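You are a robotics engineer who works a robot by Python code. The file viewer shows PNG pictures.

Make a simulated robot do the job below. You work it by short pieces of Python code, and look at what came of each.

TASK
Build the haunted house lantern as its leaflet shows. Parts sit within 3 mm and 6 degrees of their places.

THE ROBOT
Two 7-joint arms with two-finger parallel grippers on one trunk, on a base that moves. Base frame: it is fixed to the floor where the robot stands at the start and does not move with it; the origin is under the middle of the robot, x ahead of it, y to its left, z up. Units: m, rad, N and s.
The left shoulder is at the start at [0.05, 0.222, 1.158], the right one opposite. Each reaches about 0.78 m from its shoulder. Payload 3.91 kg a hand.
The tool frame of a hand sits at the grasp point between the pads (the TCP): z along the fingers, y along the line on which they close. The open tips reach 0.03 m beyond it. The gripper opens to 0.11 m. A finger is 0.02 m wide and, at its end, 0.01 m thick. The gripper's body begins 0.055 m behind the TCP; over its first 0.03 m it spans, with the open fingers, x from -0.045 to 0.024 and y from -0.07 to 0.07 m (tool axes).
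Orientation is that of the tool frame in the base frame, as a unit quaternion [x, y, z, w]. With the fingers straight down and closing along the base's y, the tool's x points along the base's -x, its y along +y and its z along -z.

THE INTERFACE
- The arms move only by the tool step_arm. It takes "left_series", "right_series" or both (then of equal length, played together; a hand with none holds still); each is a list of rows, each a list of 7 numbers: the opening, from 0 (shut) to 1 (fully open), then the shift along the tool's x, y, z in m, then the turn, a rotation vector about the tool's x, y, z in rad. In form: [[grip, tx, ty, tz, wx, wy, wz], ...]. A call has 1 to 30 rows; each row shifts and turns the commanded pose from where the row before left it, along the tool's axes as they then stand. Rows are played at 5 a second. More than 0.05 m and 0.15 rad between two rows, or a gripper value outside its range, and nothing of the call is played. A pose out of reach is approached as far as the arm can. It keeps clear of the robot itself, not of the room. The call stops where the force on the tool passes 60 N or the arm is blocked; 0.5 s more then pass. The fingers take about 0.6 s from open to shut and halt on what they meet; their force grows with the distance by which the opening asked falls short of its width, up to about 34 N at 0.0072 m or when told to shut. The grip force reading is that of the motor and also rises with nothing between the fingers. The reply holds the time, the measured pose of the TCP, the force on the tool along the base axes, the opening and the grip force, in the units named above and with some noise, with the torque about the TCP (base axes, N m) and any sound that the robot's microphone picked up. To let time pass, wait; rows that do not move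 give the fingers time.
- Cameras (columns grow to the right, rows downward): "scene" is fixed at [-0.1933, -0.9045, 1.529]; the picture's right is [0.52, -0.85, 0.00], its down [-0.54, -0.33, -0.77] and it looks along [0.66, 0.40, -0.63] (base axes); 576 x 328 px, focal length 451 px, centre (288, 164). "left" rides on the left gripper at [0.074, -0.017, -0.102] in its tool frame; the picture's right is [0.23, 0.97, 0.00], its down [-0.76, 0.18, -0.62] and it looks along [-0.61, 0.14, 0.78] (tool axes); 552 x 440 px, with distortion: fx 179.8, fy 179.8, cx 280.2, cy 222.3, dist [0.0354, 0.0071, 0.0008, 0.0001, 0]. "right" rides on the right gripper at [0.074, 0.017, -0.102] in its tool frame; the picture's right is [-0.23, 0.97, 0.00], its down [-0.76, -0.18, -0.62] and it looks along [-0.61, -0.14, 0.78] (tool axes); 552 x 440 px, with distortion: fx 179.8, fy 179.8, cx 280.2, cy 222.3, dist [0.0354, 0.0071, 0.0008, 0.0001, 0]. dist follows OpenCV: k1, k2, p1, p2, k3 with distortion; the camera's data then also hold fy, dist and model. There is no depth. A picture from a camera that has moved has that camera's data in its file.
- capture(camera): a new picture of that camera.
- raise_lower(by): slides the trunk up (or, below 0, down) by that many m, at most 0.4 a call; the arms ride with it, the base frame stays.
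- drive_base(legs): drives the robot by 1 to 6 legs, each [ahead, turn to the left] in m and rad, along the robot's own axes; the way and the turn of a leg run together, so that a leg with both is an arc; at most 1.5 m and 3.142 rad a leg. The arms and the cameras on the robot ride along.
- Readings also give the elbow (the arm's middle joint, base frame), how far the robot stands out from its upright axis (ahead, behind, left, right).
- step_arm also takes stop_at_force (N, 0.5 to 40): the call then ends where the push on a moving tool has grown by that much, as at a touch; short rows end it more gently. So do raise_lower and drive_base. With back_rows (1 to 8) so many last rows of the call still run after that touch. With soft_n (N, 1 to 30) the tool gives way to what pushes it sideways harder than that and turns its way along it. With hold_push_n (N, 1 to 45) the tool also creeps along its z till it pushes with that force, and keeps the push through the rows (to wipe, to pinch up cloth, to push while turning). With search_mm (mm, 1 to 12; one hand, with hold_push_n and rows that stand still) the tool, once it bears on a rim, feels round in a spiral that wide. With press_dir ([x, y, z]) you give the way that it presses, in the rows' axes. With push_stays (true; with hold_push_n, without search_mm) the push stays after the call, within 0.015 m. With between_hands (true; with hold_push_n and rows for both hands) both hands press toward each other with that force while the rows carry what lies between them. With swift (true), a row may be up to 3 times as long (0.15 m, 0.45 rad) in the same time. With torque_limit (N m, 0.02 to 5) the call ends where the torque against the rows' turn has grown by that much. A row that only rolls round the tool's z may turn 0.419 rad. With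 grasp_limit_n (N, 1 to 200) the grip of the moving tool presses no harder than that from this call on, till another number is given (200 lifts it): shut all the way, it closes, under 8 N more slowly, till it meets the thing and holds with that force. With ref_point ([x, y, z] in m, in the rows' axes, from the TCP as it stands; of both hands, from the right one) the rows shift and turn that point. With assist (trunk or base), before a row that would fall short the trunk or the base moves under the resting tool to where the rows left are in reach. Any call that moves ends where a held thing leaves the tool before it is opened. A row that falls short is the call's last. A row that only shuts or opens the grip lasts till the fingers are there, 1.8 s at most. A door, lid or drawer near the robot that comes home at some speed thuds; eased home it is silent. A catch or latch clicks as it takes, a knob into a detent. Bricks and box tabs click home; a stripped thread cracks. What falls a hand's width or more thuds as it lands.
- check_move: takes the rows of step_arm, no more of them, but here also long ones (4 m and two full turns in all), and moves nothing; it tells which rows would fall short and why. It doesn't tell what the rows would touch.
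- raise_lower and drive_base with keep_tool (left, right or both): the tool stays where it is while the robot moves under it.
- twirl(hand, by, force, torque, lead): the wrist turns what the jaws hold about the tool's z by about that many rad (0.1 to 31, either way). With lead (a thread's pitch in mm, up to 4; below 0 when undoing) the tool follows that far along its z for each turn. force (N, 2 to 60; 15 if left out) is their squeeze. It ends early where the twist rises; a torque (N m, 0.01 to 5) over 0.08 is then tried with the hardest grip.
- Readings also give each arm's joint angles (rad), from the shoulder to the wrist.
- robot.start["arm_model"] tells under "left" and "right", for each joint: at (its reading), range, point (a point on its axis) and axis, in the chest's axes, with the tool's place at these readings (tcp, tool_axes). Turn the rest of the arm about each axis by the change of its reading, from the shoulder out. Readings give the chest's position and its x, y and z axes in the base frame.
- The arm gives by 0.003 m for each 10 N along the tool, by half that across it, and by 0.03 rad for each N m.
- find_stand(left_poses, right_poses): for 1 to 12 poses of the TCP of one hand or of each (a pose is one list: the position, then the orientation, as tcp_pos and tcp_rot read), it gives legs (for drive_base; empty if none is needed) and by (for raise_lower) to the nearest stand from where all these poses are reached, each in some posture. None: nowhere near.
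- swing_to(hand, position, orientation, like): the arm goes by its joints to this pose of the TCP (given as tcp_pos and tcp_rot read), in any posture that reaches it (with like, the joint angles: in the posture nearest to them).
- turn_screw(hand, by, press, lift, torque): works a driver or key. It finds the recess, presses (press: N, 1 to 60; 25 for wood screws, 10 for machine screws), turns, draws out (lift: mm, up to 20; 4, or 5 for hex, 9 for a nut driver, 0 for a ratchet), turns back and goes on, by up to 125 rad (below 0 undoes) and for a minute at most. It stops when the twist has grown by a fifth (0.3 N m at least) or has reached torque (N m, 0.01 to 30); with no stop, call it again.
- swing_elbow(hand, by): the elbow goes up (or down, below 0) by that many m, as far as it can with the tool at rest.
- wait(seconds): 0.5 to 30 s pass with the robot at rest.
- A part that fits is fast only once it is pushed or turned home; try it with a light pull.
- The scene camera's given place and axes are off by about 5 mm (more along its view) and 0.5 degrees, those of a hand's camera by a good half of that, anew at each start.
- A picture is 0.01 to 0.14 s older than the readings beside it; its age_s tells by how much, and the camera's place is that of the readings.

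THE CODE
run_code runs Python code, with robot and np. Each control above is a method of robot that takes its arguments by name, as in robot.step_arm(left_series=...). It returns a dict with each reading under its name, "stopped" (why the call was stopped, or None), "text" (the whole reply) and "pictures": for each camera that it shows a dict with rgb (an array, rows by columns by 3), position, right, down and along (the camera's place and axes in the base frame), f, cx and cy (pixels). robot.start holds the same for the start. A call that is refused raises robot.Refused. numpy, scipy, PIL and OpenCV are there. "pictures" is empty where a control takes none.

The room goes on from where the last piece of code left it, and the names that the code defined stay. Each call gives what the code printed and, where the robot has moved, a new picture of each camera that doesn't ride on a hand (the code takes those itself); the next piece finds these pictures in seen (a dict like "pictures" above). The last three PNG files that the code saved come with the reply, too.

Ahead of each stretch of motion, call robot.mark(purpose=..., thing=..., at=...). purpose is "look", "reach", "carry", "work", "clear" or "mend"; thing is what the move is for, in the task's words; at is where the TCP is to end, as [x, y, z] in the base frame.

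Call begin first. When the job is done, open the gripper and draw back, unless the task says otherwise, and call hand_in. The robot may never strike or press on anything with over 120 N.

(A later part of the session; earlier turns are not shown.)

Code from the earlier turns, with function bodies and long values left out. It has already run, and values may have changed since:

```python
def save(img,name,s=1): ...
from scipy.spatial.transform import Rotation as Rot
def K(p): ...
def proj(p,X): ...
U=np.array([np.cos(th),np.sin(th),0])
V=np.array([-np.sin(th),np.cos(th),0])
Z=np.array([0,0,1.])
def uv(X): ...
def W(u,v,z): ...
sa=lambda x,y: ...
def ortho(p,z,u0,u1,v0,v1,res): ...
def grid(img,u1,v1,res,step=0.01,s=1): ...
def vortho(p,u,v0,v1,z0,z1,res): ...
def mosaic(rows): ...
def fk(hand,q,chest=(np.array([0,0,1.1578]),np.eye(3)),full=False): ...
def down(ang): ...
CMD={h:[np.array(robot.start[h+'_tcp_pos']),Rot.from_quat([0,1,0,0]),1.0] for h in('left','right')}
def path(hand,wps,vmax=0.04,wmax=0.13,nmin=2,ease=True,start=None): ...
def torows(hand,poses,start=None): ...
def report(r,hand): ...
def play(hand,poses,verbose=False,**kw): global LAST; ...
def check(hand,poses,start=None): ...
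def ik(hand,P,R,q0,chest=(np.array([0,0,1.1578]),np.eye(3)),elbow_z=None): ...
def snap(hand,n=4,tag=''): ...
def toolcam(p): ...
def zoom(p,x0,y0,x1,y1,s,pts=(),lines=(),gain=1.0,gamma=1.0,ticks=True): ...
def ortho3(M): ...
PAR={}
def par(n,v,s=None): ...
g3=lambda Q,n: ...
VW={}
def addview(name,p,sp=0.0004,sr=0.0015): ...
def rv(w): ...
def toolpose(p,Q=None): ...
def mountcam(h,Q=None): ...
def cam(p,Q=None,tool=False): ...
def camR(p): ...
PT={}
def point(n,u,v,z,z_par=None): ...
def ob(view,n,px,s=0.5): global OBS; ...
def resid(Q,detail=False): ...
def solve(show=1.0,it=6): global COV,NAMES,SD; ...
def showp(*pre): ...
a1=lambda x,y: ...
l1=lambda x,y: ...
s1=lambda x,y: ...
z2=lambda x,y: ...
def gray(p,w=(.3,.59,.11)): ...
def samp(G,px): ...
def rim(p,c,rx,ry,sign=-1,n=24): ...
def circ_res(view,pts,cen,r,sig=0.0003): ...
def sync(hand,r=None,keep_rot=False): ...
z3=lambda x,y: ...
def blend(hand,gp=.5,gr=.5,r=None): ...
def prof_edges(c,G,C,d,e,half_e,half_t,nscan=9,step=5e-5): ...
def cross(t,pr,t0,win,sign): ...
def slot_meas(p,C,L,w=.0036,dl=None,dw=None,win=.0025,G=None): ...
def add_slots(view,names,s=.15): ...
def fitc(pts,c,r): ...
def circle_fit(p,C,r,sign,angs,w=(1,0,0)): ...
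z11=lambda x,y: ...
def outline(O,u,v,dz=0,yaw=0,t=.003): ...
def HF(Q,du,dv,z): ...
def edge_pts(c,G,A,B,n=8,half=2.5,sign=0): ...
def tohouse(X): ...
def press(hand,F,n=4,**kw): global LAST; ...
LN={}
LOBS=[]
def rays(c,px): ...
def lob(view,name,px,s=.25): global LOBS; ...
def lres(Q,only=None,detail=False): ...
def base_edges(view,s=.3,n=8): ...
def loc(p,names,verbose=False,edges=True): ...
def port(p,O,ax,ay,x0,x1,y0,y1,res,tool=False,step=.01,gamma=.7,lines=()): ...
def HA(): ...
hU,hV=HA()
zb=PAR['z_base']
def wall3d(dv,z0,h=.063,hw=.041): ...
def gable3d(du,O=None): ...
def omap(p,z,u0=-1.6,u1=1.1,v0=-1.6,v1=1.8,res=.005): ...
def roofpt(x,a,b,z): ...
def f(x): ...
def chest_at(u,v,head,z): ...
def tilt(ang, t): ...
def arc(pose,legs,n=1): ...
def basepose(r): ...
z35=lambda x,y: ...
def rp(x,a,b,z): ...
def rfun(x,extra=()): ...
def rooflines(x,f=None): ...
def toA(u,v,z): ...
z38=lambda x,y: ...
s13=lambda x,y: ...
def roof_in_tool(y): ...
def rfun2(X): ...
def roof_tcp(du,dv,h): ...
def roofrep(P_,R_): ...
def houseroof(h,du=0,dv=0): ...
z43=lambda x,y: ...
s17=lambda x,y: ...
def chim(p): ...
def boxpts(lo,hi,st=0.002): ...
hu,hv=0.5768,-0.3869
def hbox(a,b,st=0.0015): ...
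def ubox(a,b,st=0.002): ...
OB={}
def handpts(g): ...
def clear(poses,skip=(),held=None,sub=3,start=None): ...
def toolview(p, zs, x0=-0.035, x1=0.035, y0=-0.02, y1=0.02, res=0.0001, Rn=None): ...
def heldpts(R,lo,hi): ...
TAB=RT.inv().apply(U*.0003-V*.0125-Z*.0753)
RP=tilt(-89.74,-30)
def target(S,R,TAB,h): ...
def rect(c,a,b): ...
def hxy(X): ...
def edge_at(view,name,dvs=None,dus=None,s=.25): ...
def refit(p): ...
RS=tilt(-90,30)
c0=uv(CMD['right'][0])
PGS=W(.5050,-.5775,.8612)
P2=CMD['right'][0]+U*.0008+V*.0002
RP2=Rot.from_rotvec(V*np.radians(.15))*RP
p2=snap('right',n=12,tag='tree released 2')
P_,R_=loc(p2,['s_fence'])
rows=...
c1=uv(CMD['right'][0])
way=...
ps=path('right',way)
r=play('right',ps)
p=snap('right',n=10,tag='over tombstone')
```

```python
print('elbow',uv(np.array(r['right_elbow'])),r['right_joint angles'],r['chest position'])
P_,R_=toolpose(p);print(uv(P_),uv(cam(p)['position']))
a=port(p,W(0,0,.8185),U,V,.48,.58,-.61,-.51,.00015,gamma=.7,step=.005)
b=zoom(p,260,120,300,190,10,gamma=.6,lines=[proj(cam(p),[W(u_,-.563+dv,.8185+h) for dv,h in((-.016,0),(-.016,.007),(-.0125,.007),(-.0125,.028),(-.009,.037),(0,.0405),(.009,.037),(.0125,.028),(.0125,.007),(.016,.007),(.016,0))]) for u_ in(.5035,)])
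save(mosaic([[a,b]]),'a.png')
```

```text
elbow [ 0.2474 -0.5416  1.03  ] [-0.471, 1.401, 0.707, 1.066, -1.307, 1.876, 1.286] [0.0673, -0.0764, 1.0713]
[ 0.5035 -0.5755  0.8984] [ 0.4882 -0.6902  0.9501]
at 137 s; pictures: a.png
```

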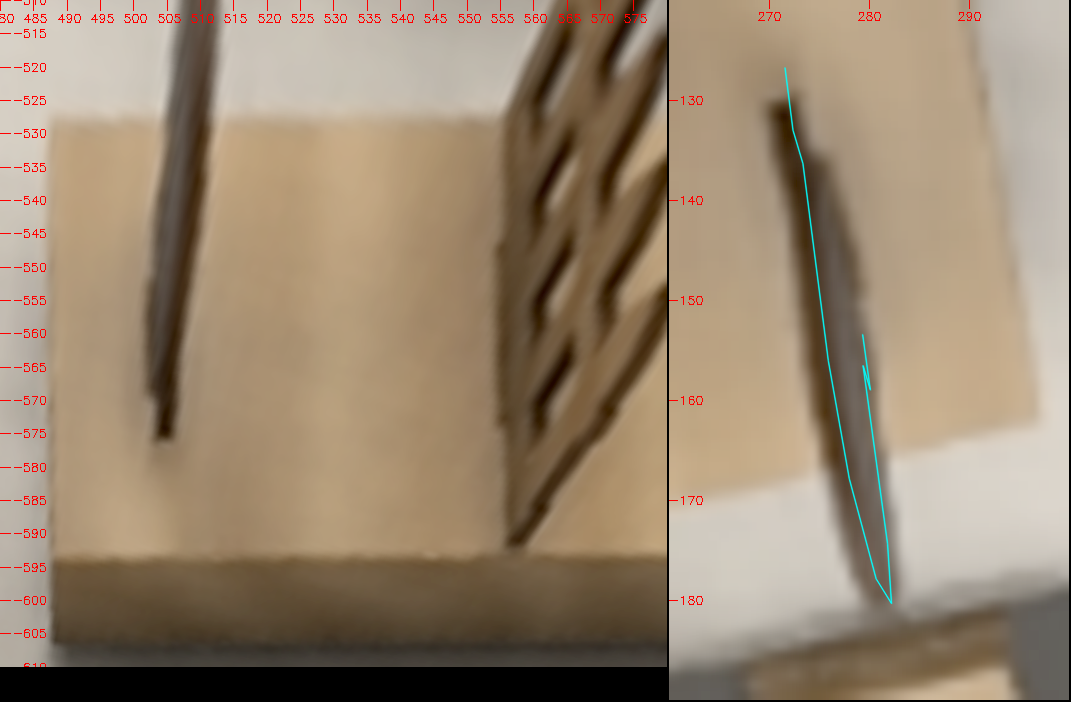

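```python
PGS=W(.5056,-.5775,.8625)
ps=path('right',[(PGS,RS,.13)],vmax=.02)
r=play('right',ps)
p=snap('right',n=10,tag='at tombstone');addview('R65',p)
P_,R_=toolpose(p);print(uv(P_),uv(cam(p)['position']))
a=port(p,W(0,0,.8185),U,V,.48,.53,-.61,-.52,.0001,gamma=.7,step=.005)
Ri=RS.inv()
b=port(p,Ri.apply(-V*.0015),Ri.apply(U),Ri.apply(Z),-.02,.02,-.06,.01,.0001,tool=True,step=.005,gamma=.6)
c=port(p,Ri.apply(-U*.0012),Ri.apply(-V),Ri.apply(Z),-.05,.02,-.06,.01,.00015,tool=True,step=.005,gamma=.6)
save(mosaic([[a,b,c]]),'a.png')
save(zoom(p,245,130,315,230,10,gamma=.6),'b.png')
```

```text
right t 138.1 uvz [ 0.506  -0.577   0.8615] err mm [ 0.4  0.5 -1. ] rot err deg [ 0.2   0.06 -0.02] F [ 0.1 -0.6 -0.5] T [0.03 0.   0.03] w 0.0141 gf 0.2 stopped None
["right joints allow a turn about the tool's z of: [1.745, -4.189]"]
[ 0.506  -0.577   0.8615] [ 0.4905 -0.6916  0.9132]
at 138 s; pictures: scene, a.png, b.png
```

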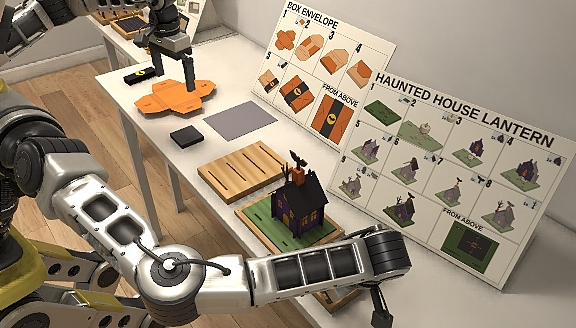

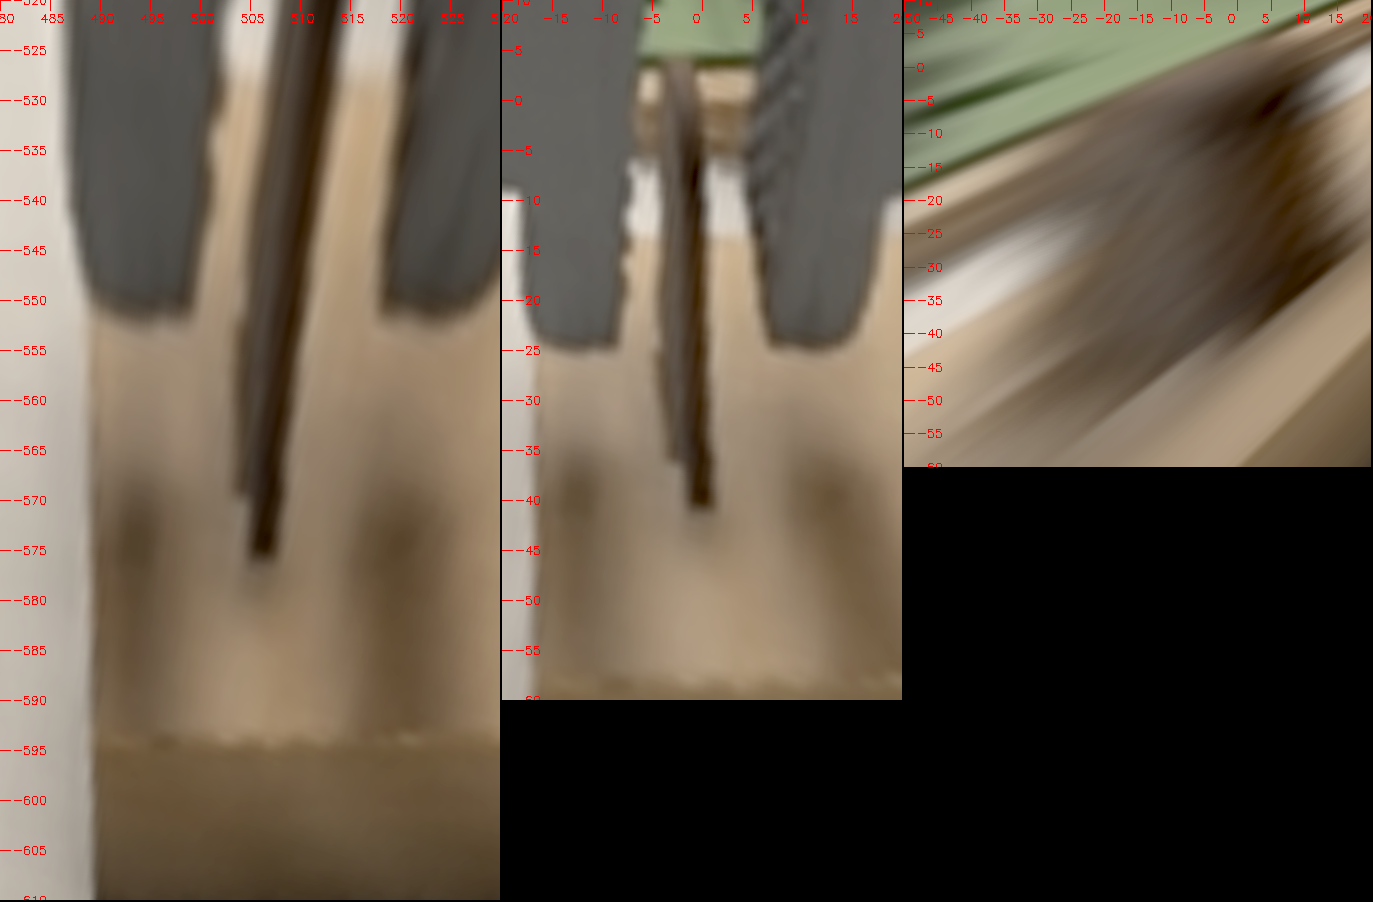

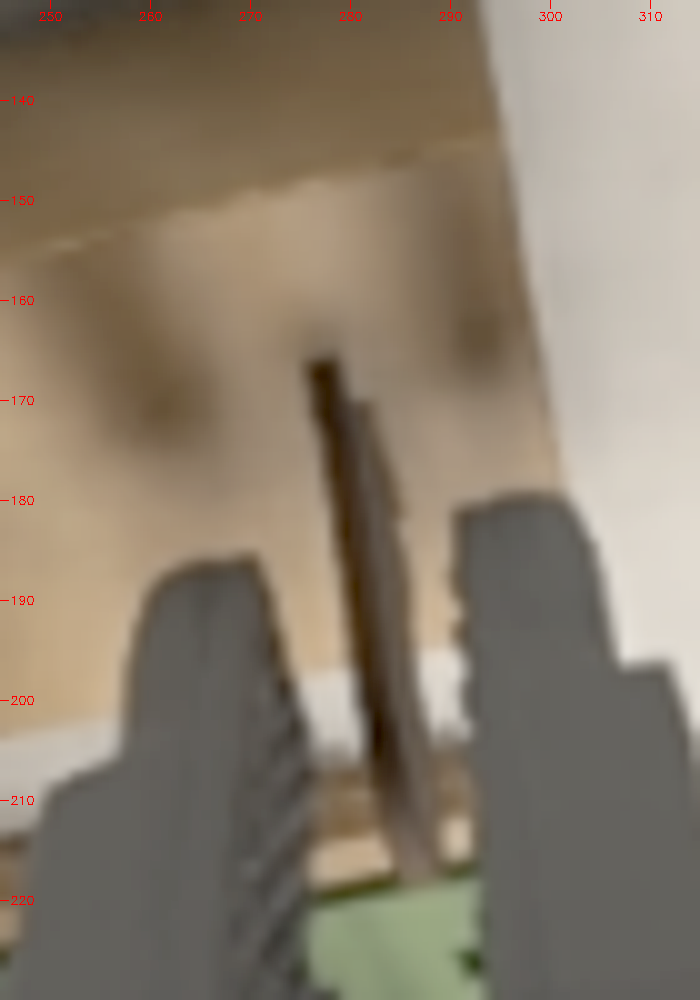

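```python
r=play('right',[(PGS,RS,0.0)]*2)
pg=snap('right',n=8,tag='tombstone gripped');addview('R66',pg)
robot.mark(purpose='carry',thing='tombstone',at=list(map(float,W(hu-.0632,hv-.0379-.0155,.857))))
ps=[(PGS+Z*d,RS,0.0) for d in(.002,.005,.010,.017,.024)]
r=play('right',ps)
p=snap('right',n=10,tag='tombstone lifted');addview('R67',p)
a=port(p,W(0,0,.8185),U,V,.49,.52,-.60,-.52,.0001,gamma=.7,step=.005)
b=port(pg,Ri.apply(V*.008),Ri.apply(U),Ri.apply(Z),-.012,.012,-.065,-.01,.00008,tool=True,step=.005,gamma=.6)
c=port(p,Ri.apply(V*.008),Ri.apply(U),Ri.apply(Z),-.012,.012,-.065,-.01,.00008,tool=True,step=.005,gamma=.6)
save(mosaic([[a,b,c]]),'a.png')
save(zoom(p,255,120,305,200,12,gamma=.6),'b.png')
```

```text
right t 138.8 uvz [ 0.5058 -0.5771  0.8616] err mm [ 0.2  0.4 -0.9] rot err deg [ 0.09  0.14 -0.06] F [-0.1 -0.6 -0.2] T [-0.01  0.07  0.01] w 0.0019 gf 33.8 stopped None
["right joints allow a turn about the tool's z of: [1.745, -4.189]"]
right t 140.1 uvz [ 0.5054 -0.5777  0.8851] err mm [-0.2 -0.2 -1.4] rot err deg [ 0.02  0.05 -0.09] F [-0.4 -0.4 -0.5] T [-0.03  0.01  0.05] w 0.0019 gf 33.9 stopped None
["right joints allow a turn about the tool's z of: [1.745, -4.189]"]
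at 140 s; pictures: scene, a.png, b.png
```

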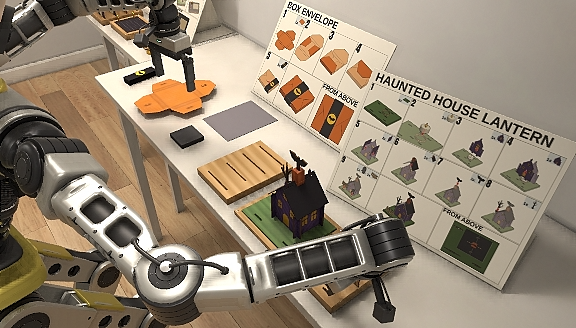

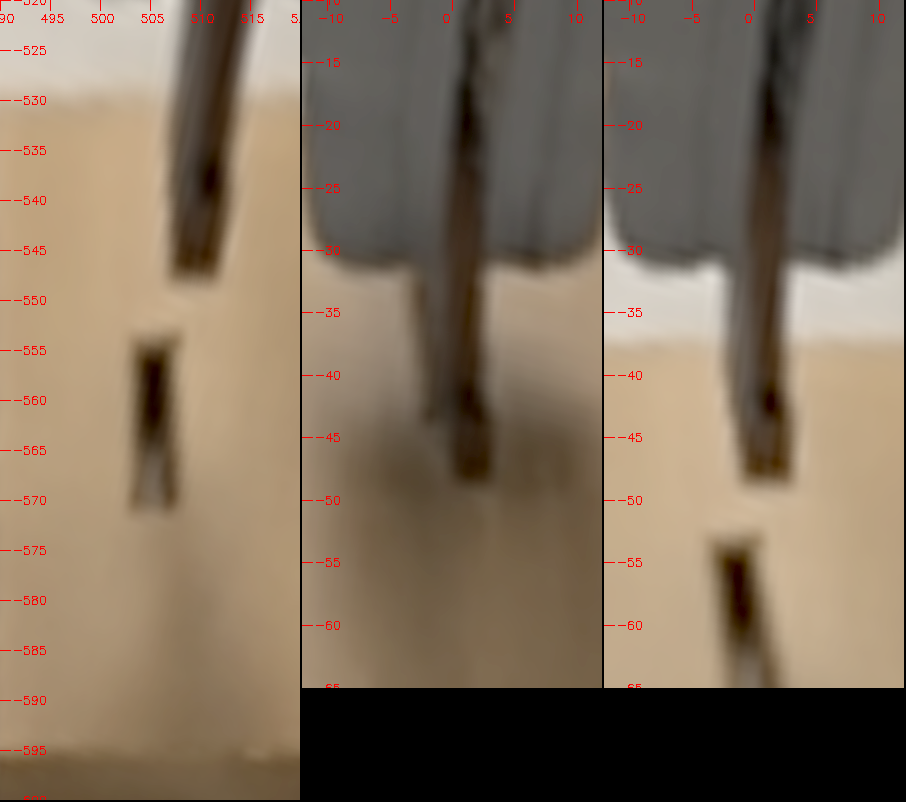

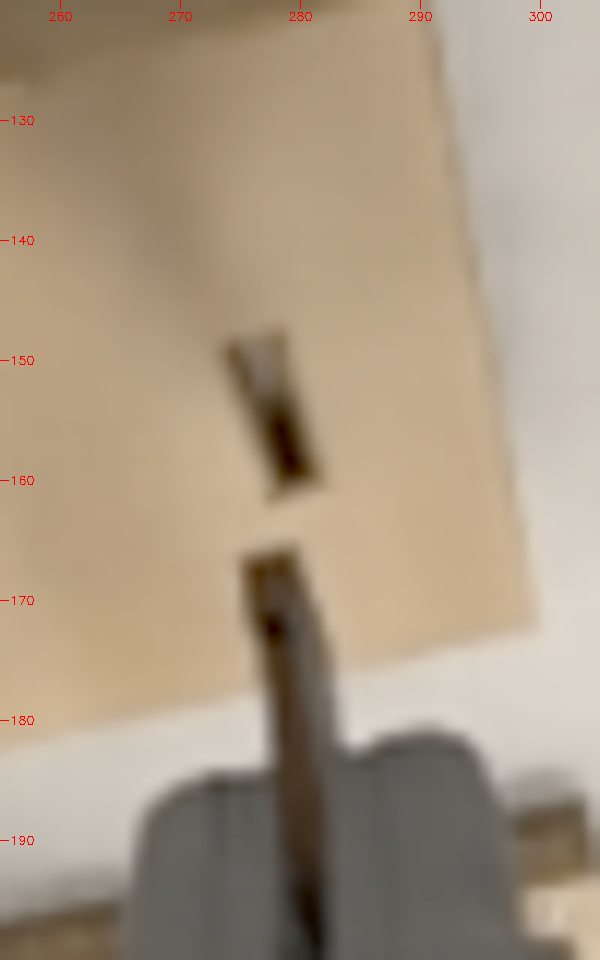

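```python
TABS=RS.inv().apply(U*.00055+V*.0155-Z*.0497)
HS=heldpts(RS,[-.001,-.0005,-.0497],[.002,.0315,-.002])
SS=PT['s_tomb'](PAR);RQ=tilt(-89.74,30)
PH=target(SS,RQ,TABS,.0065)+U*.0004;print(uv(SS),uv(PH))
ps=path('right',[(W(.508,-.52,.895),RQ,0),(W(.512,-.455,.886),RQ,0),(PH,RQ,0)],vmax=.035);ps+=[ps[-1]]
clear(ps,skip=('tomb',),held=HS);check('right',ps+[(PH-Z*.016,RQ,0)])
clear([(PH-Z*.015,RQ,.07)],skip=('tomb',),start=(PH,RQ,0))
r=play('right',ps)
print('elbow',uv(np.array(r['right_elbow'])))
p=snap('right',n=10,tag='tombstone over slot');addview('R68',p,.001,.003)
save(p['rgb'],'a.png',2)
save(zoom(p,255,130,305,200,12,gamma=.6),'b.png')
```

```text
[ 0.5139 -0.4254  0.8146] [ 0.5138 -0.4409  0.8708]
clear mm: {'fing-roof': (np.float64(6.2), 6), 'held-base': (np.float64(6.5), 7), 'fing-walls': (np.float64(7.3), 6), 'fing-gables': (np.float64(16.7), 6), 'held-rack2': (np.float64(19.3), 0), 'body-bat': (np.float64(19.7), 6), 'held-roof': (np.float64(20.0), 6), 'held-walls': (np.float64(20.2), 7), 'fing-base': (np.float64(25.2), 7), 'held-gables': (np.float64(29.7), 6), 'body-chim': (np.float64(31.3), 7), 'body-roof': (np.float64(37.6), 7), 'fing-rack2': (np.float64(38.1), 0), 'body-gables': (np.float64(38.3), 6), 'fing-fence': (np.float64(38.8), 0)}
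every row is in reach
clear mm: {'fing-walls': (np.float64(3.5), 0), 'fing-roof': (np.float64(3.9), 0), 'fing-base': (np.float64(10.3), 0), 'fing-gables': (np.float64(12.9), 0), 'body-bat': (np.float64(22.2), 0), 'body-roof': (np.float64(27.5), 0), 'body-chim': (np.float64(31.3), 0), 'body-gables': (np.float64(38.1), 0)}
right t 141.9 uvz [ 0.5141 -0.4396  0.8692] err mm [ 0.3  1.3 -1.6] rot err deg [-0.01  0.1   0.09] F [-0.4 -0.7  0.2] T [ 0.02 -0.    0.  ] w 0.0019 gf 34.0 stopped None
["right joints allow a turn about the tool's z of: [1.222, -4.712]"]
elbow [ 0.2299 -0.5435  1.0052]
at 142 s; pictures: scene, a.png, b.png
```

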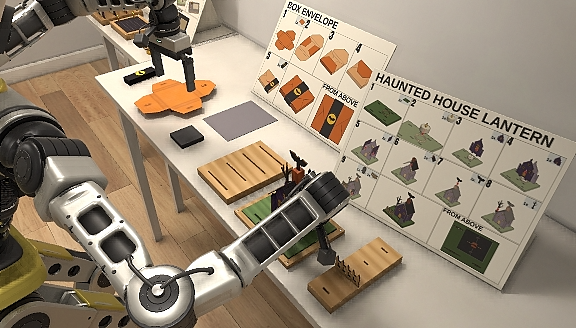

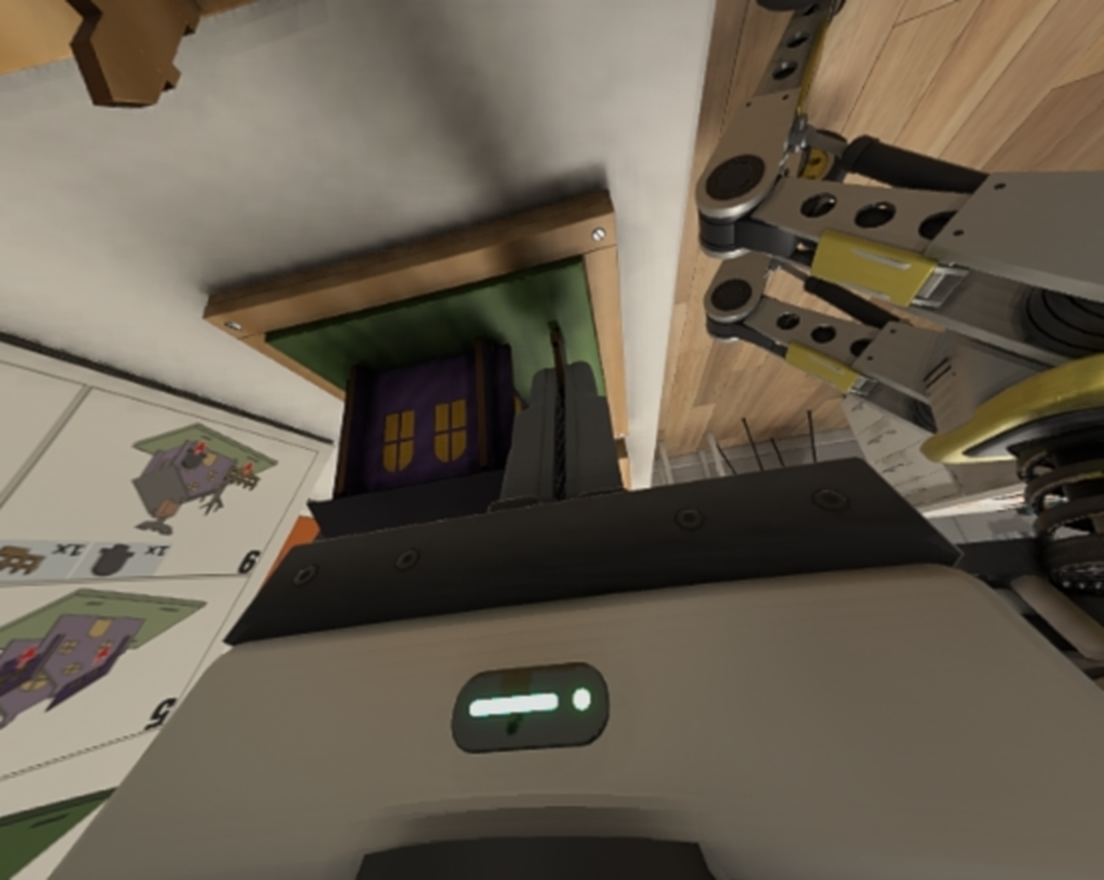

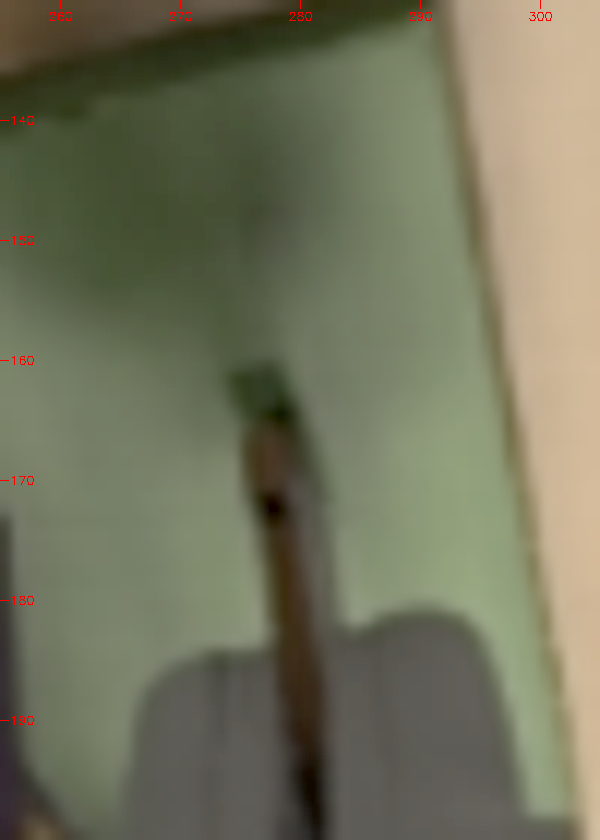

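```python
P_,R_=loc(p,[])
tabw=P_+R_@TABS;print('tab - slot',uv(tabw-SS)*1e3,' rot err',np.degrees(uv((Rot.from_matrix(R_)*RQ.inv()).as_rotvec())))
print([tohouse(x) for x in LN['right'](PAR)])
O=W(hu,hv,zb)
a=port(p,O,hU,hV,-.095,.065,-.085,-.01,.00015,gamma=.6,step=.01,lines=[hxy(rect(SS,.00185,.0075))]+[hxy(LN[k](PAR)) for k in('near','right','far')])
b=port(p,O,hU,hV,-.075,-.05,-.055,-.02,.00005,gamma=.6,step=.005,lines=[hxy(rect(SS,.00185,.0075))])
c=port(p,O,hU,hV,-.075,-.05,-.055,-.02,.00005,gamma=.6,step=.005)
save(mosaic([[a],[b,c]]),'a.png')
```

```text
R68 {'far': 2, 'near': 3, 'left': 0, 'right': 8} rms 0.70 max 2.07 sigma dev mm [-0.96  0.85  0.47] deg [ 0.03  0.1  -0.06]
tab - slot [-0.4736  2.2045  5.3441]  rot err [0.023  0.1966 0.0312]
[array([ 50.    , -70.7681,   0.    ]), array([-80.    , -70.7681,   0.    ])]
at 142 s; pictures: a.png
```

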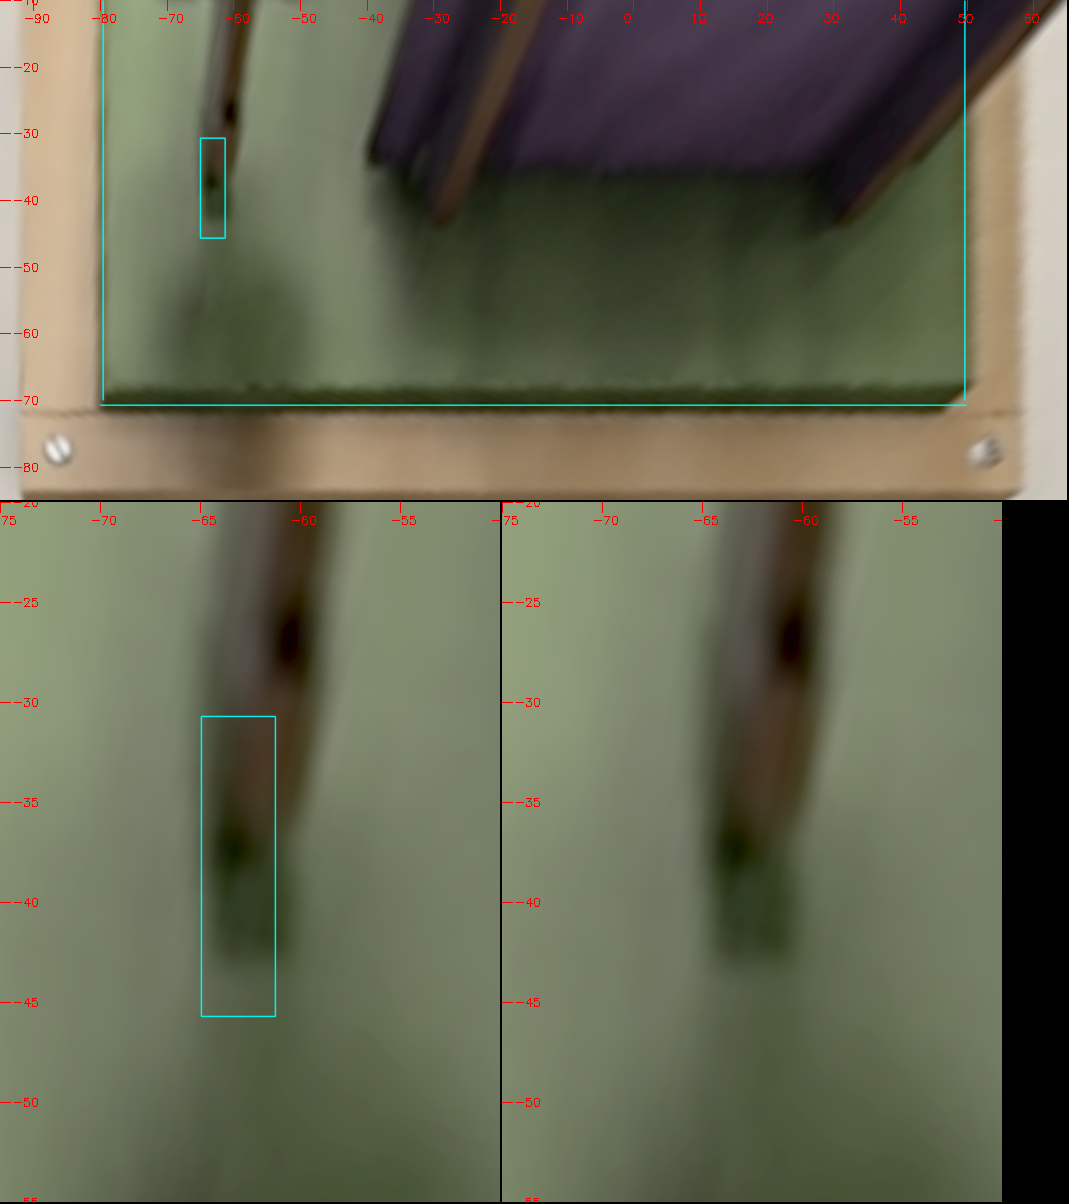

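```python
def right_top(view,guess=.0028,s=.25):
    p=VW[view];c=cam(p);G=gray(p,(0,1,0));A,B=LN['right'](PAR);d=(B-A)/np.linalg.norm(B-A);pts=[]
    for t in np.linspace(.08,.95,8):
        C=A+(B-A)*t;tt,pr=prof_edges(c,G,C,hV,d,.003,.008);e=cross(tt,pr,guess,.0017,1);pts.append(proj(c,C+hV*e)[0]);print(round(e*1e3,2),end=' ')
    print();LOBS[:]=[o for o in LOBS if not(o[0]==view and o[1]=='right')];lob(view,'right',pts,s)
right_top('R68')
c=cam(p);G=gray(p,(0,1,0))
C=W(hu,hv,zb)+hU*(-.06245)+hV*(-.041)
tt,pr=prof_edges(c,G,C,hU,hV,.001,.006);a=cross(tt,pr,-.0019,.002,-1);b=cross(tt,pr,.0019,.002,1);print('sides',a*1e3,b*1e3)
C=C+hU*(a+b)/2
tt,pr=prof_edges(c,G,C,hV,hU,.0008,.006);e=cross(tt,pr,-.002,.002,-1);print('end',e*1e3)
PT['s_tomb_end']=lambda Q:PT['s_tomb'](Q)-hV*.0075
ob('R68','s_tomb_end',proj(c,C+hV*e)[0],.15)
P_,R_=refit(p)
tabw=P_+R_@TABS;print('tab - slot',uv(tabw-SS)*1e3,' rot err',np.degrees(uv((Rot.from_matrix(R_)*RQ.inv()).as_rotvec())))
print([(n,e.round(2)) for v,n,e in lres(PAR,'R68',True)])
def tabline(P_,R_):
    return proj(cam(p),[P_+R_@RS.inv().apply(U*du+V*dv+Z*dz) for du,dv,dz in((-.00095,.0215,-.0497),(-.00095,.0095,-.0497),(.00205,.0095,-.0497),(.00205,.008,-.042),(.00205,-.0005,-.042),(-.00095,-.0005,-.042),(-.00095,-.0005,-.036))])
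save(mosaic([[zoom(p,268,152,290,182,30,gamma=.6,lines=[proj(cam(p),rect(SS,.00185,.0075)),tabline(P_,R_)]),zoom(p,268,152,290,182,30,gamma=.6)]]),'a.png')
save(port(p,O,hU,hV,-.095,.065,-.085,-.01,.00015,gamma=.6,step=.01,lines=[hxy(rect(SS,.00185,.0075))]+[hxy(LN[k](PAR)) for k in('near','right','far')]),'b.png')
```

```text
2.87 2.67 2.69 2.45 2.52 2.54 2.36 2.62 
sides -2.199128967065107 2.2183986396209017
end -2.0043378060035297
R68 rms 0.97 max 2.53 sigma dev mm [-1.32 -1.42  0.19] deg [-0.04 -0.02 -0.19]
tab - slot [-0.7049 -0.1191  5.046 ]  rot err [-0.0455  0.0811 -0.0992]
[('far', array([0.37, 0.09])), ('near', array([-0.42, -0.21, -0.14])), ('right', array([ 0.26,  0.07,  0.1 , -0.14, -0.07, -0.04, -0.23,  0.06]))]
at 142 s; pictures: a.png, b.png
```

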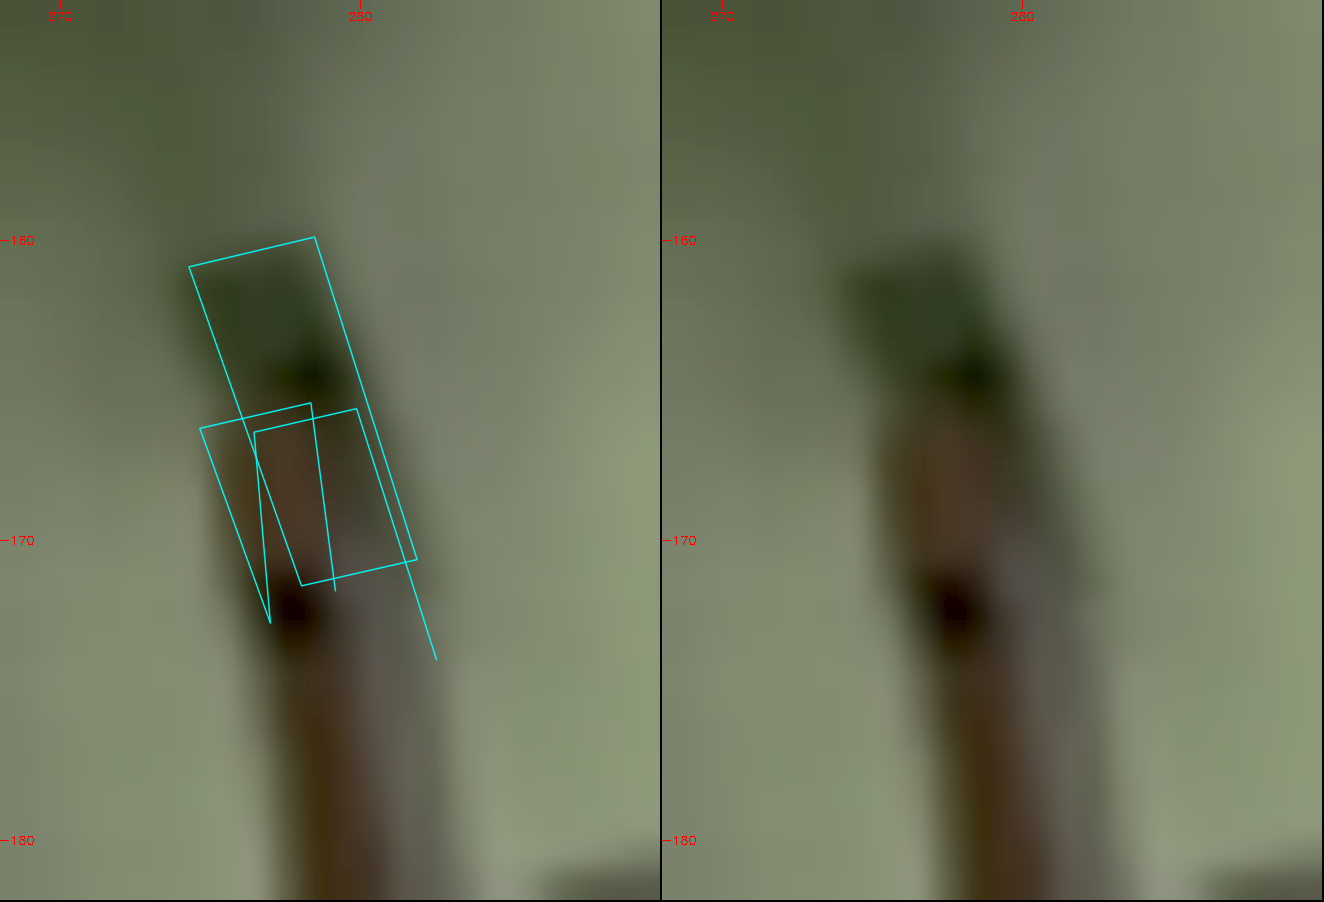

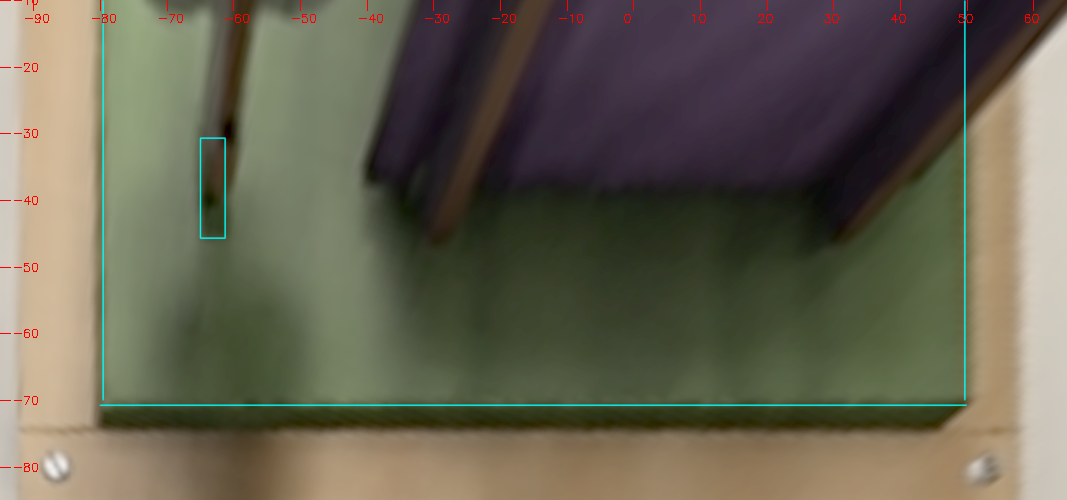

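```python
P1=CMD['right'][0]+U*.00095+V*.0001
ps=[(P1-Z*d,RQ,0.0) for d in(.001,.0025,.004,.006,.008,.010,.012,.0135,.015,.0165,.018)]
r=play('right',ps,stop_at_force=6)
p=snap('right',n=10,tag='tombstone down');addview('R69',p,.001,.003)
PAR.update({'R69'+k:PAR['R68'+k] for k in('.tx','.ty','.tz','.rx','.ry','.rz')})
base_edges('R69');right_top('R69',0.0);P_,R_=refit(p)
tabw=P_+R_@TABS;print('tab - slot',uv(tabw-SS)*1e3,' rot err',np.degrees(uv((Rot.from_matrix(R_)*RQ.inv()).as_rotvec())))
save(mosaic([[zoom(p,268,152,290,182,30,gamma=.6,lines=[proj(cam(p),rect(SS,.00185,.0075)),tabline(P_,R_)]),zoom(p,268,152,290,182,30,gamma=.6)]]),'a.png')
save(port(p,O,hU,hV,-.095,.065,-.085,-.01,.00015,gamma=.6,step=.01,lines=[hxy(rect(SS,.00185,.0075))]+[hxy(LN[k](PAR)) for k in('near','right','far')]),'b.png')
```

```text
right t 143.9 uvz [ 0.5139 -0.4403  0.8625] err mm [-0.8  0.5  9.7] rot err deg [0.17 0.11 0.16] F [-0.   0.6  0.7] T [-0.05  0.01  0.01] w 0.0019 gf 34.0 stopped stopped in row 8 (right hand): the force on the tool changed by as much as was asked; the commanded pose now lies on the row's line, as far along as the tool got
["right joints allow a turn about the tool's z of: [1.222, -4.712]", "stopped in row 8 (right hand): the force on the tool changed by as much as was asked; the commanded pose now lies on the row's line, as far along as the tool got"]
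-1.3 -1.63 -1.61 -1.71 -1.83 -1.67 -1.89 -1.5 
R69 rms 0.62 max 1.28 sigma dev mm [ 0.19 -0.23  0.68] deg [-0.01  0.07 -0.14]
tab - slot [ 0.5374  0.5483 -1.1064]  rot err [0.1646 0.1814 0.0277]
at 144 s; pictures: scene, a.png, b.png
```

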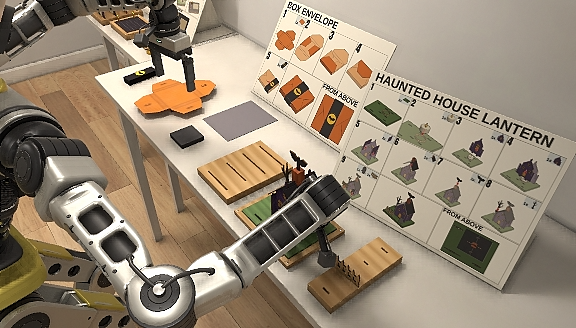

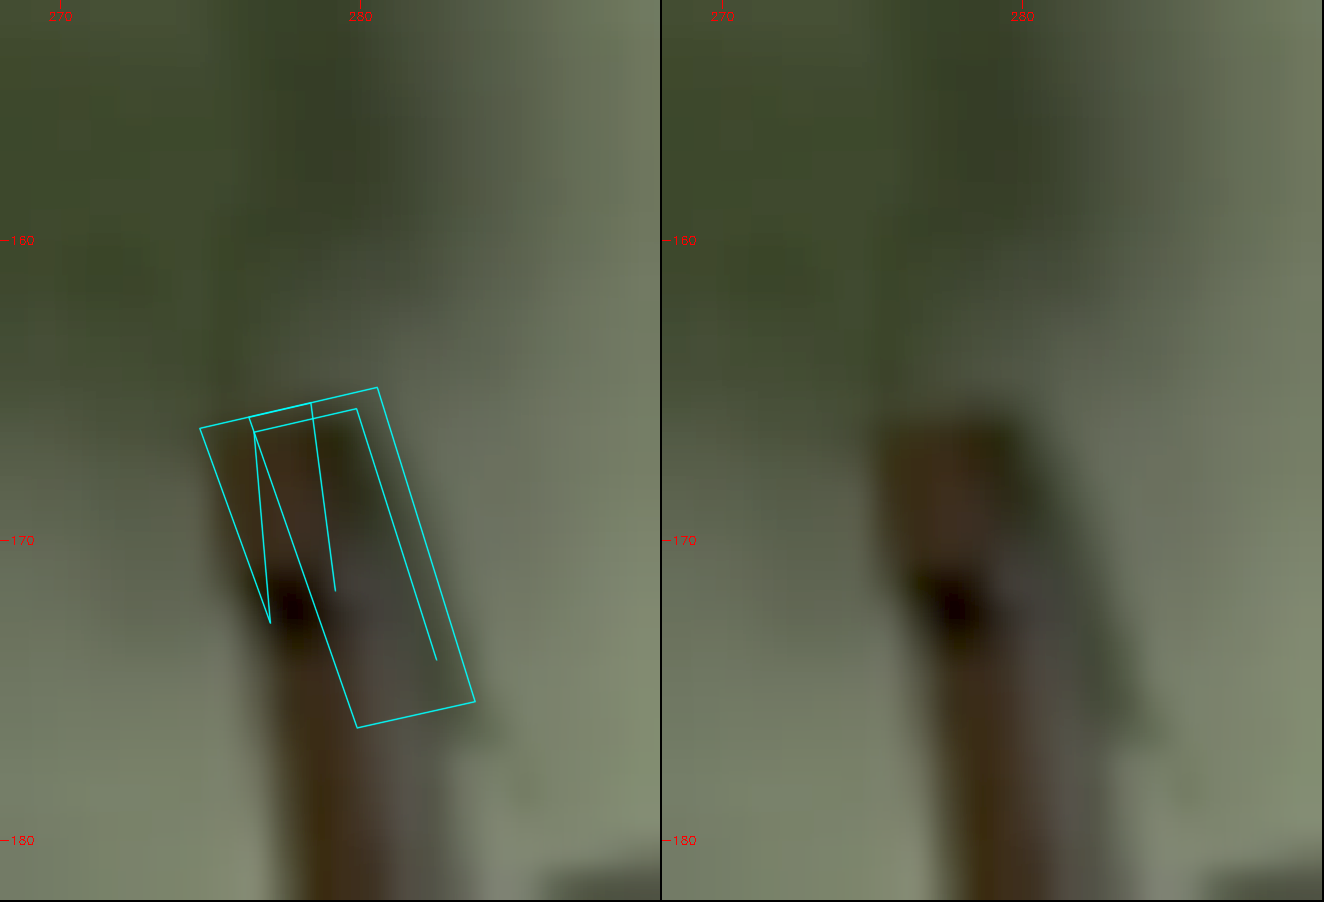

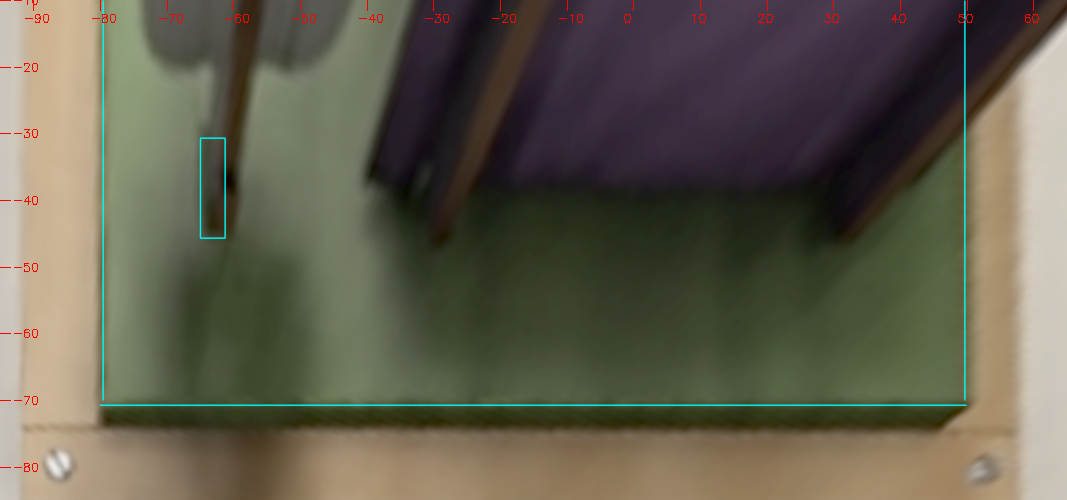

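```python
c2=uv(CMD['right'][0]);CMD['right'][0]=W(c2[0],c2[1],.8641)
P1=CMD['right'][0]-U*.00065-V*.0004
ps=[(CMD['right'][0]+Z*.001-U*.0003,RQ,0.0),(P1+Z*.001,RQ,0.0)]+[(P1-Z*d,RQ,0.0) for d in(0,.0015,.003,.005,.007,.0085,.010,.0115)]
r=play('right',ps,stop_at_force=6)
p=snap('right',n=10,tag='tombstone down 2');addview('R70',p,.001,.003)
PAR.update({'R70'+k:PAR['R69'+k] for k in('.tx','.ty','.tz','.rx','.ry','.rz')})
base_edges('R70');right_top('R70',0.0);P_,R_=refit(p)
tabw=P_+R_@TABS;print('tab - slot',uv(tabw-SS)*1e3,' rot err',np.degrees(uv((Rot.from_matrix(R_)*RQ.inv()).as_rotvec())))
save(mosaic([[zoom(p,268,155,290,185,30,gamma=.6,lines=[proj(cam(p),rect(SS,.00185,.0075)),tabline(P_,R_)]),zoom(p,268,155,290,185,30,gamma=.6)]]),'a.png')
```

```text
right t 146.4 uvz [ 0.5125 -0.4388  0.8559] err mm [-1.6  2.4  3.3] rot err deg [ 0.56 -0.15  0.16] F [0.8 0.6 0.1] T [ 0.02 -0.02 -0.05] w 0.0019 gf 33.6 stopped stopped in row 10 (right hand): the force on the tool changed by as much as was asked; the commanded pose now lies on the row's line, as far along as the tool got
["right joints allow a turn about the tool's z of: [1.222, -4.712]", "stopped in row 10 (right hand): the force on the tool changed by as much as was asked; the commanded pose now lies on the row's line, as far along as the tool got"]
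1.85 1.79 1.41 1.55 1.29 1.5 0.44 1.68 
R70 rms 1.40 max 4.11 sigma dev mm [ 1.27 -1.91  0.96] deg [-0.01  0.06 -0.25]
tab - slot [ 0.4439  0.6741 -7.3127]  rot err [ 0.5542 -0.0959 -0.0926]
at 146 s; pictures: scene, a.png
```

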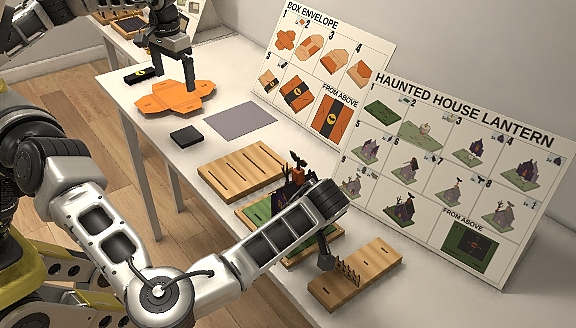

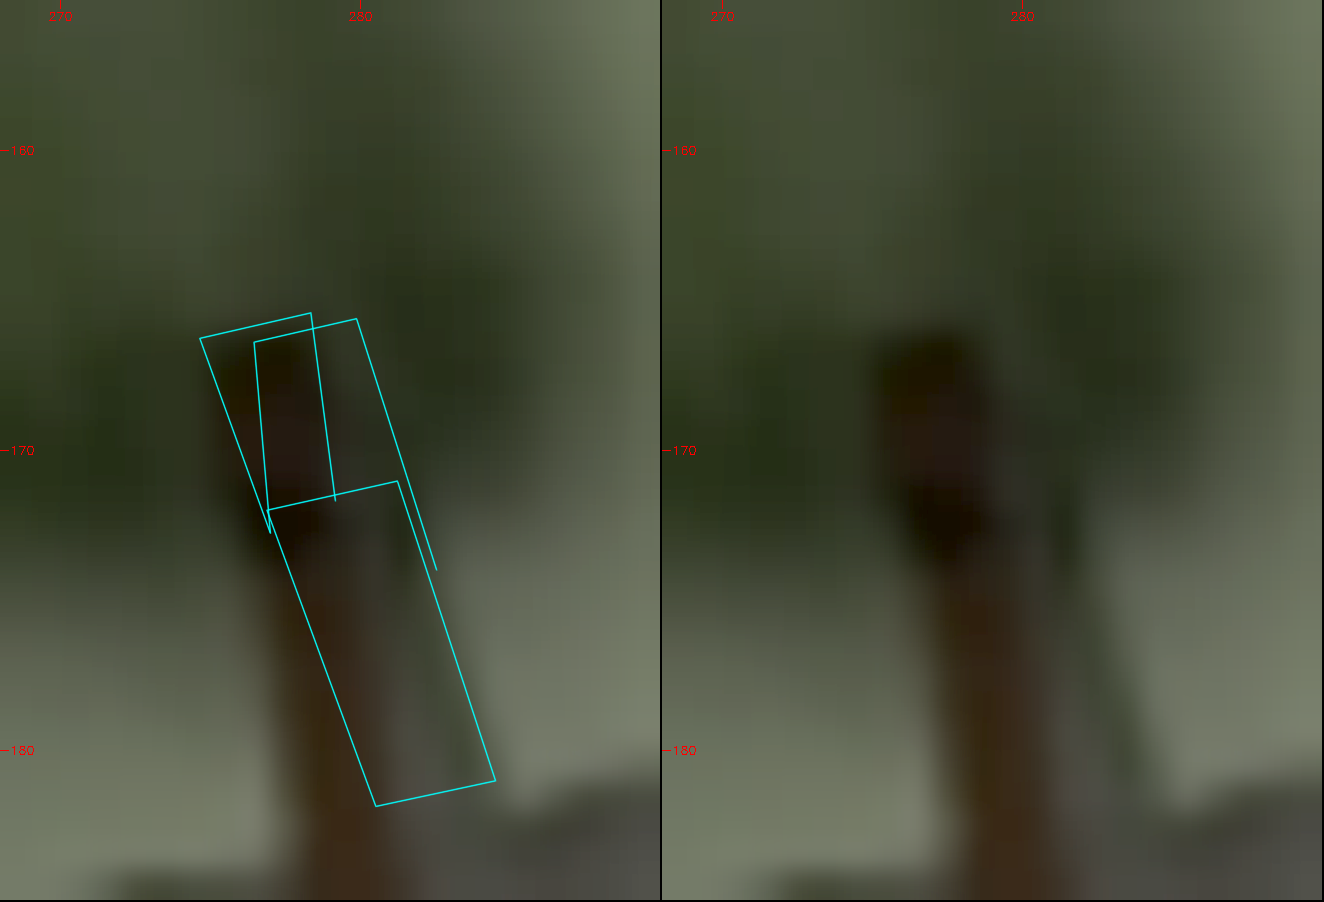

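```python
c2=uv(CMD['right'][0]);CMD['right'][0]=W(c2[0],c2[1],.8575)
OB['tomb']=hbox([-64.7,-54,0],[-61.7,-22,39])
SF=PT['s_fence'](PAR)
for t in(-15,-20,-25):
    RF=tilt(-90,t);tip=W(.557,-.565,.8315);PGF=tip-RF.apply([0,0,.03])
    print(t,uv(PGF));clear([(PGF,RF,.15)],skip=('fence',),start=(PGF+Z*.04,RF,.15))
    Pp=PGF-W(.557,-.563,.8185)+SF-Z*.002;clear([(Pp,RF,.1)],skip=('fence',),start=(Pp+Z*.04,RF,0))
RF=tilt(-90,-20);PGF=W(.557,-.565,.8315)-RF.apply([0,0,.03])+Z*.0012
st=(CMD['right'][0],RQ,.062)
way=[(W(c2[0]-.0005,c2[1]-.017,.887),RQ,.062),(W(.518,-.495,.917),tilt(-90,20),.1),(W(.543,-.54,.925),tilt(-90,-3),.16),(W(.557,uv(PGF)[1],.90),RF,.18)]
ps=path('right',way,start=st);clear(ps,start=st);check('right',ps+[(PGF,RF,.13)])
for p_,r_,g_ in ps:print(uv(p_).round(4),uv(r_.apply([0,0,1])).round(2),round(g_,2))
```

```text
-15 [ 0.557  -0.5572  0.8605]
clear mm: {'fing-rack2': (np.float64(10.4), 0)}
clear mm: {'fing-roof': (np.float64(4.8), 0), 'fing-base': (np.float64(8.5), 0), 'body-bat': (np.float64(9.2), 0), 'fing-walls': (np.float64(9.8), 0), 'fing-gables': (np.float64(11.4), 0), 'body-tree': (np.float64(21.4), 0), 'cam-gables': (np.float64(25.0), 0), 'cam-roof': (np.float64(25.8), 0), 'body-chim': (np.float64(26.2), 0), 'body-roof': (np.float64(28.5), 0), 'body-gables': (np.float64(33.6), 0), 'body-walls': (np.float64(38.6), 0)}
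-20 [ 0.557  -0.5547  0.8597]
clear mm: {'fing-rack2': (np.float64(9.6), 0), 'body-bat': (np.float64(36.3), 0)}
clear mm: {'fing-roof': (np.float64(5.8), 0), 'fing-base': (np.float64(7.7), 0), 'fing-walls': (np.float64(10.1), 0), 'fing-gables': (np.float64(11.9), 0), 'body-bat': (np.float64(20.1), 0), 'body-tree': (np.float64(21.4), 0), 'cam-gables': (np.float64(28.2), 0), 'cam-roof': (np.float64(32.4), 0), 'body-roof': (np.float64(34.0), 0), 'body-chim': (np.float64(37.0), 0), 'body-gables': (np.float64(37.9), 0)}
-25 [ 0.557  -0.5523  0.8587]
clear mm: {'fing-rack2': (np.float64(8.8), 0), 'body-bat': (np.float64(18.5), 0)}
clear mm: {'fing-base': (np.float64(6.8), 0), 'fing-roof': (np.float64(7.1), 0), 'fing-walls': (np.float64(10.3), 0), 'fing-gables': (np.float64(12.6), 0), 'body-tree': (np.float64(21.4), 0), 'body-bat': (np.float64(31.0), 0), 'cam-gables': (np.float64(33.2), 0), 'body-roof': (np.float64(39.1), 0), 'cam-roof': (np.float64(39.9), 0)}
clear mm: {'fing-tomb': (np.float64(1.7), 0), 'fing-roof': (np.float64(3.5), 0), 'fing-walls': (np.float64(4.4), 0), 'fing-gables': (np.float64(13.2), 0), 'fing-fence': (np.float64(16.7), 9), 'fing-base': (np.float64(17.1), 0), 'body-bat': (np.float64(25.4), 0), 'body-chim': (np.float64(34.1), 0), 'body-roof': (np.float64(34.2), 0)}
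every row is in reach
[ 0.5137 -0.4488  0.873 ] [-0.    0.5  -0.87] 0.06
[ 0.514  -0.467   0.8965] [-0.    0.46 -0.89] 0.07
[ 0.5176 -0.4929  0.9163] [-0.    0.35 -0.94] 0.1
[ 0.5231 -0.5101  0.9207] [-0.    0.24 -0.97] 0.12
[ 0.5312 -0.5244  0.9234] [-0.    0.12 -0.99] 0.13
[ 0.5395 -0.5356  0.9248] [-0.    0.01 -1.  ] 0.15
[ 0.5461 -0.5439  0.9236] [ 0.   -0.11 -0.99] 0.16
[ 0.5519 -0.5505  0.9143] [ 0.   -0.23 -0.97] 0.17
[ 0.5555 -0.5538  0.9045] [ 0.   -0.31 -0.95] 0.18
[ 0.557  -0.5547  0.9   ] [ 0.   -0.34 -0.94] 0.18
at 146 s; pictures: scene
```

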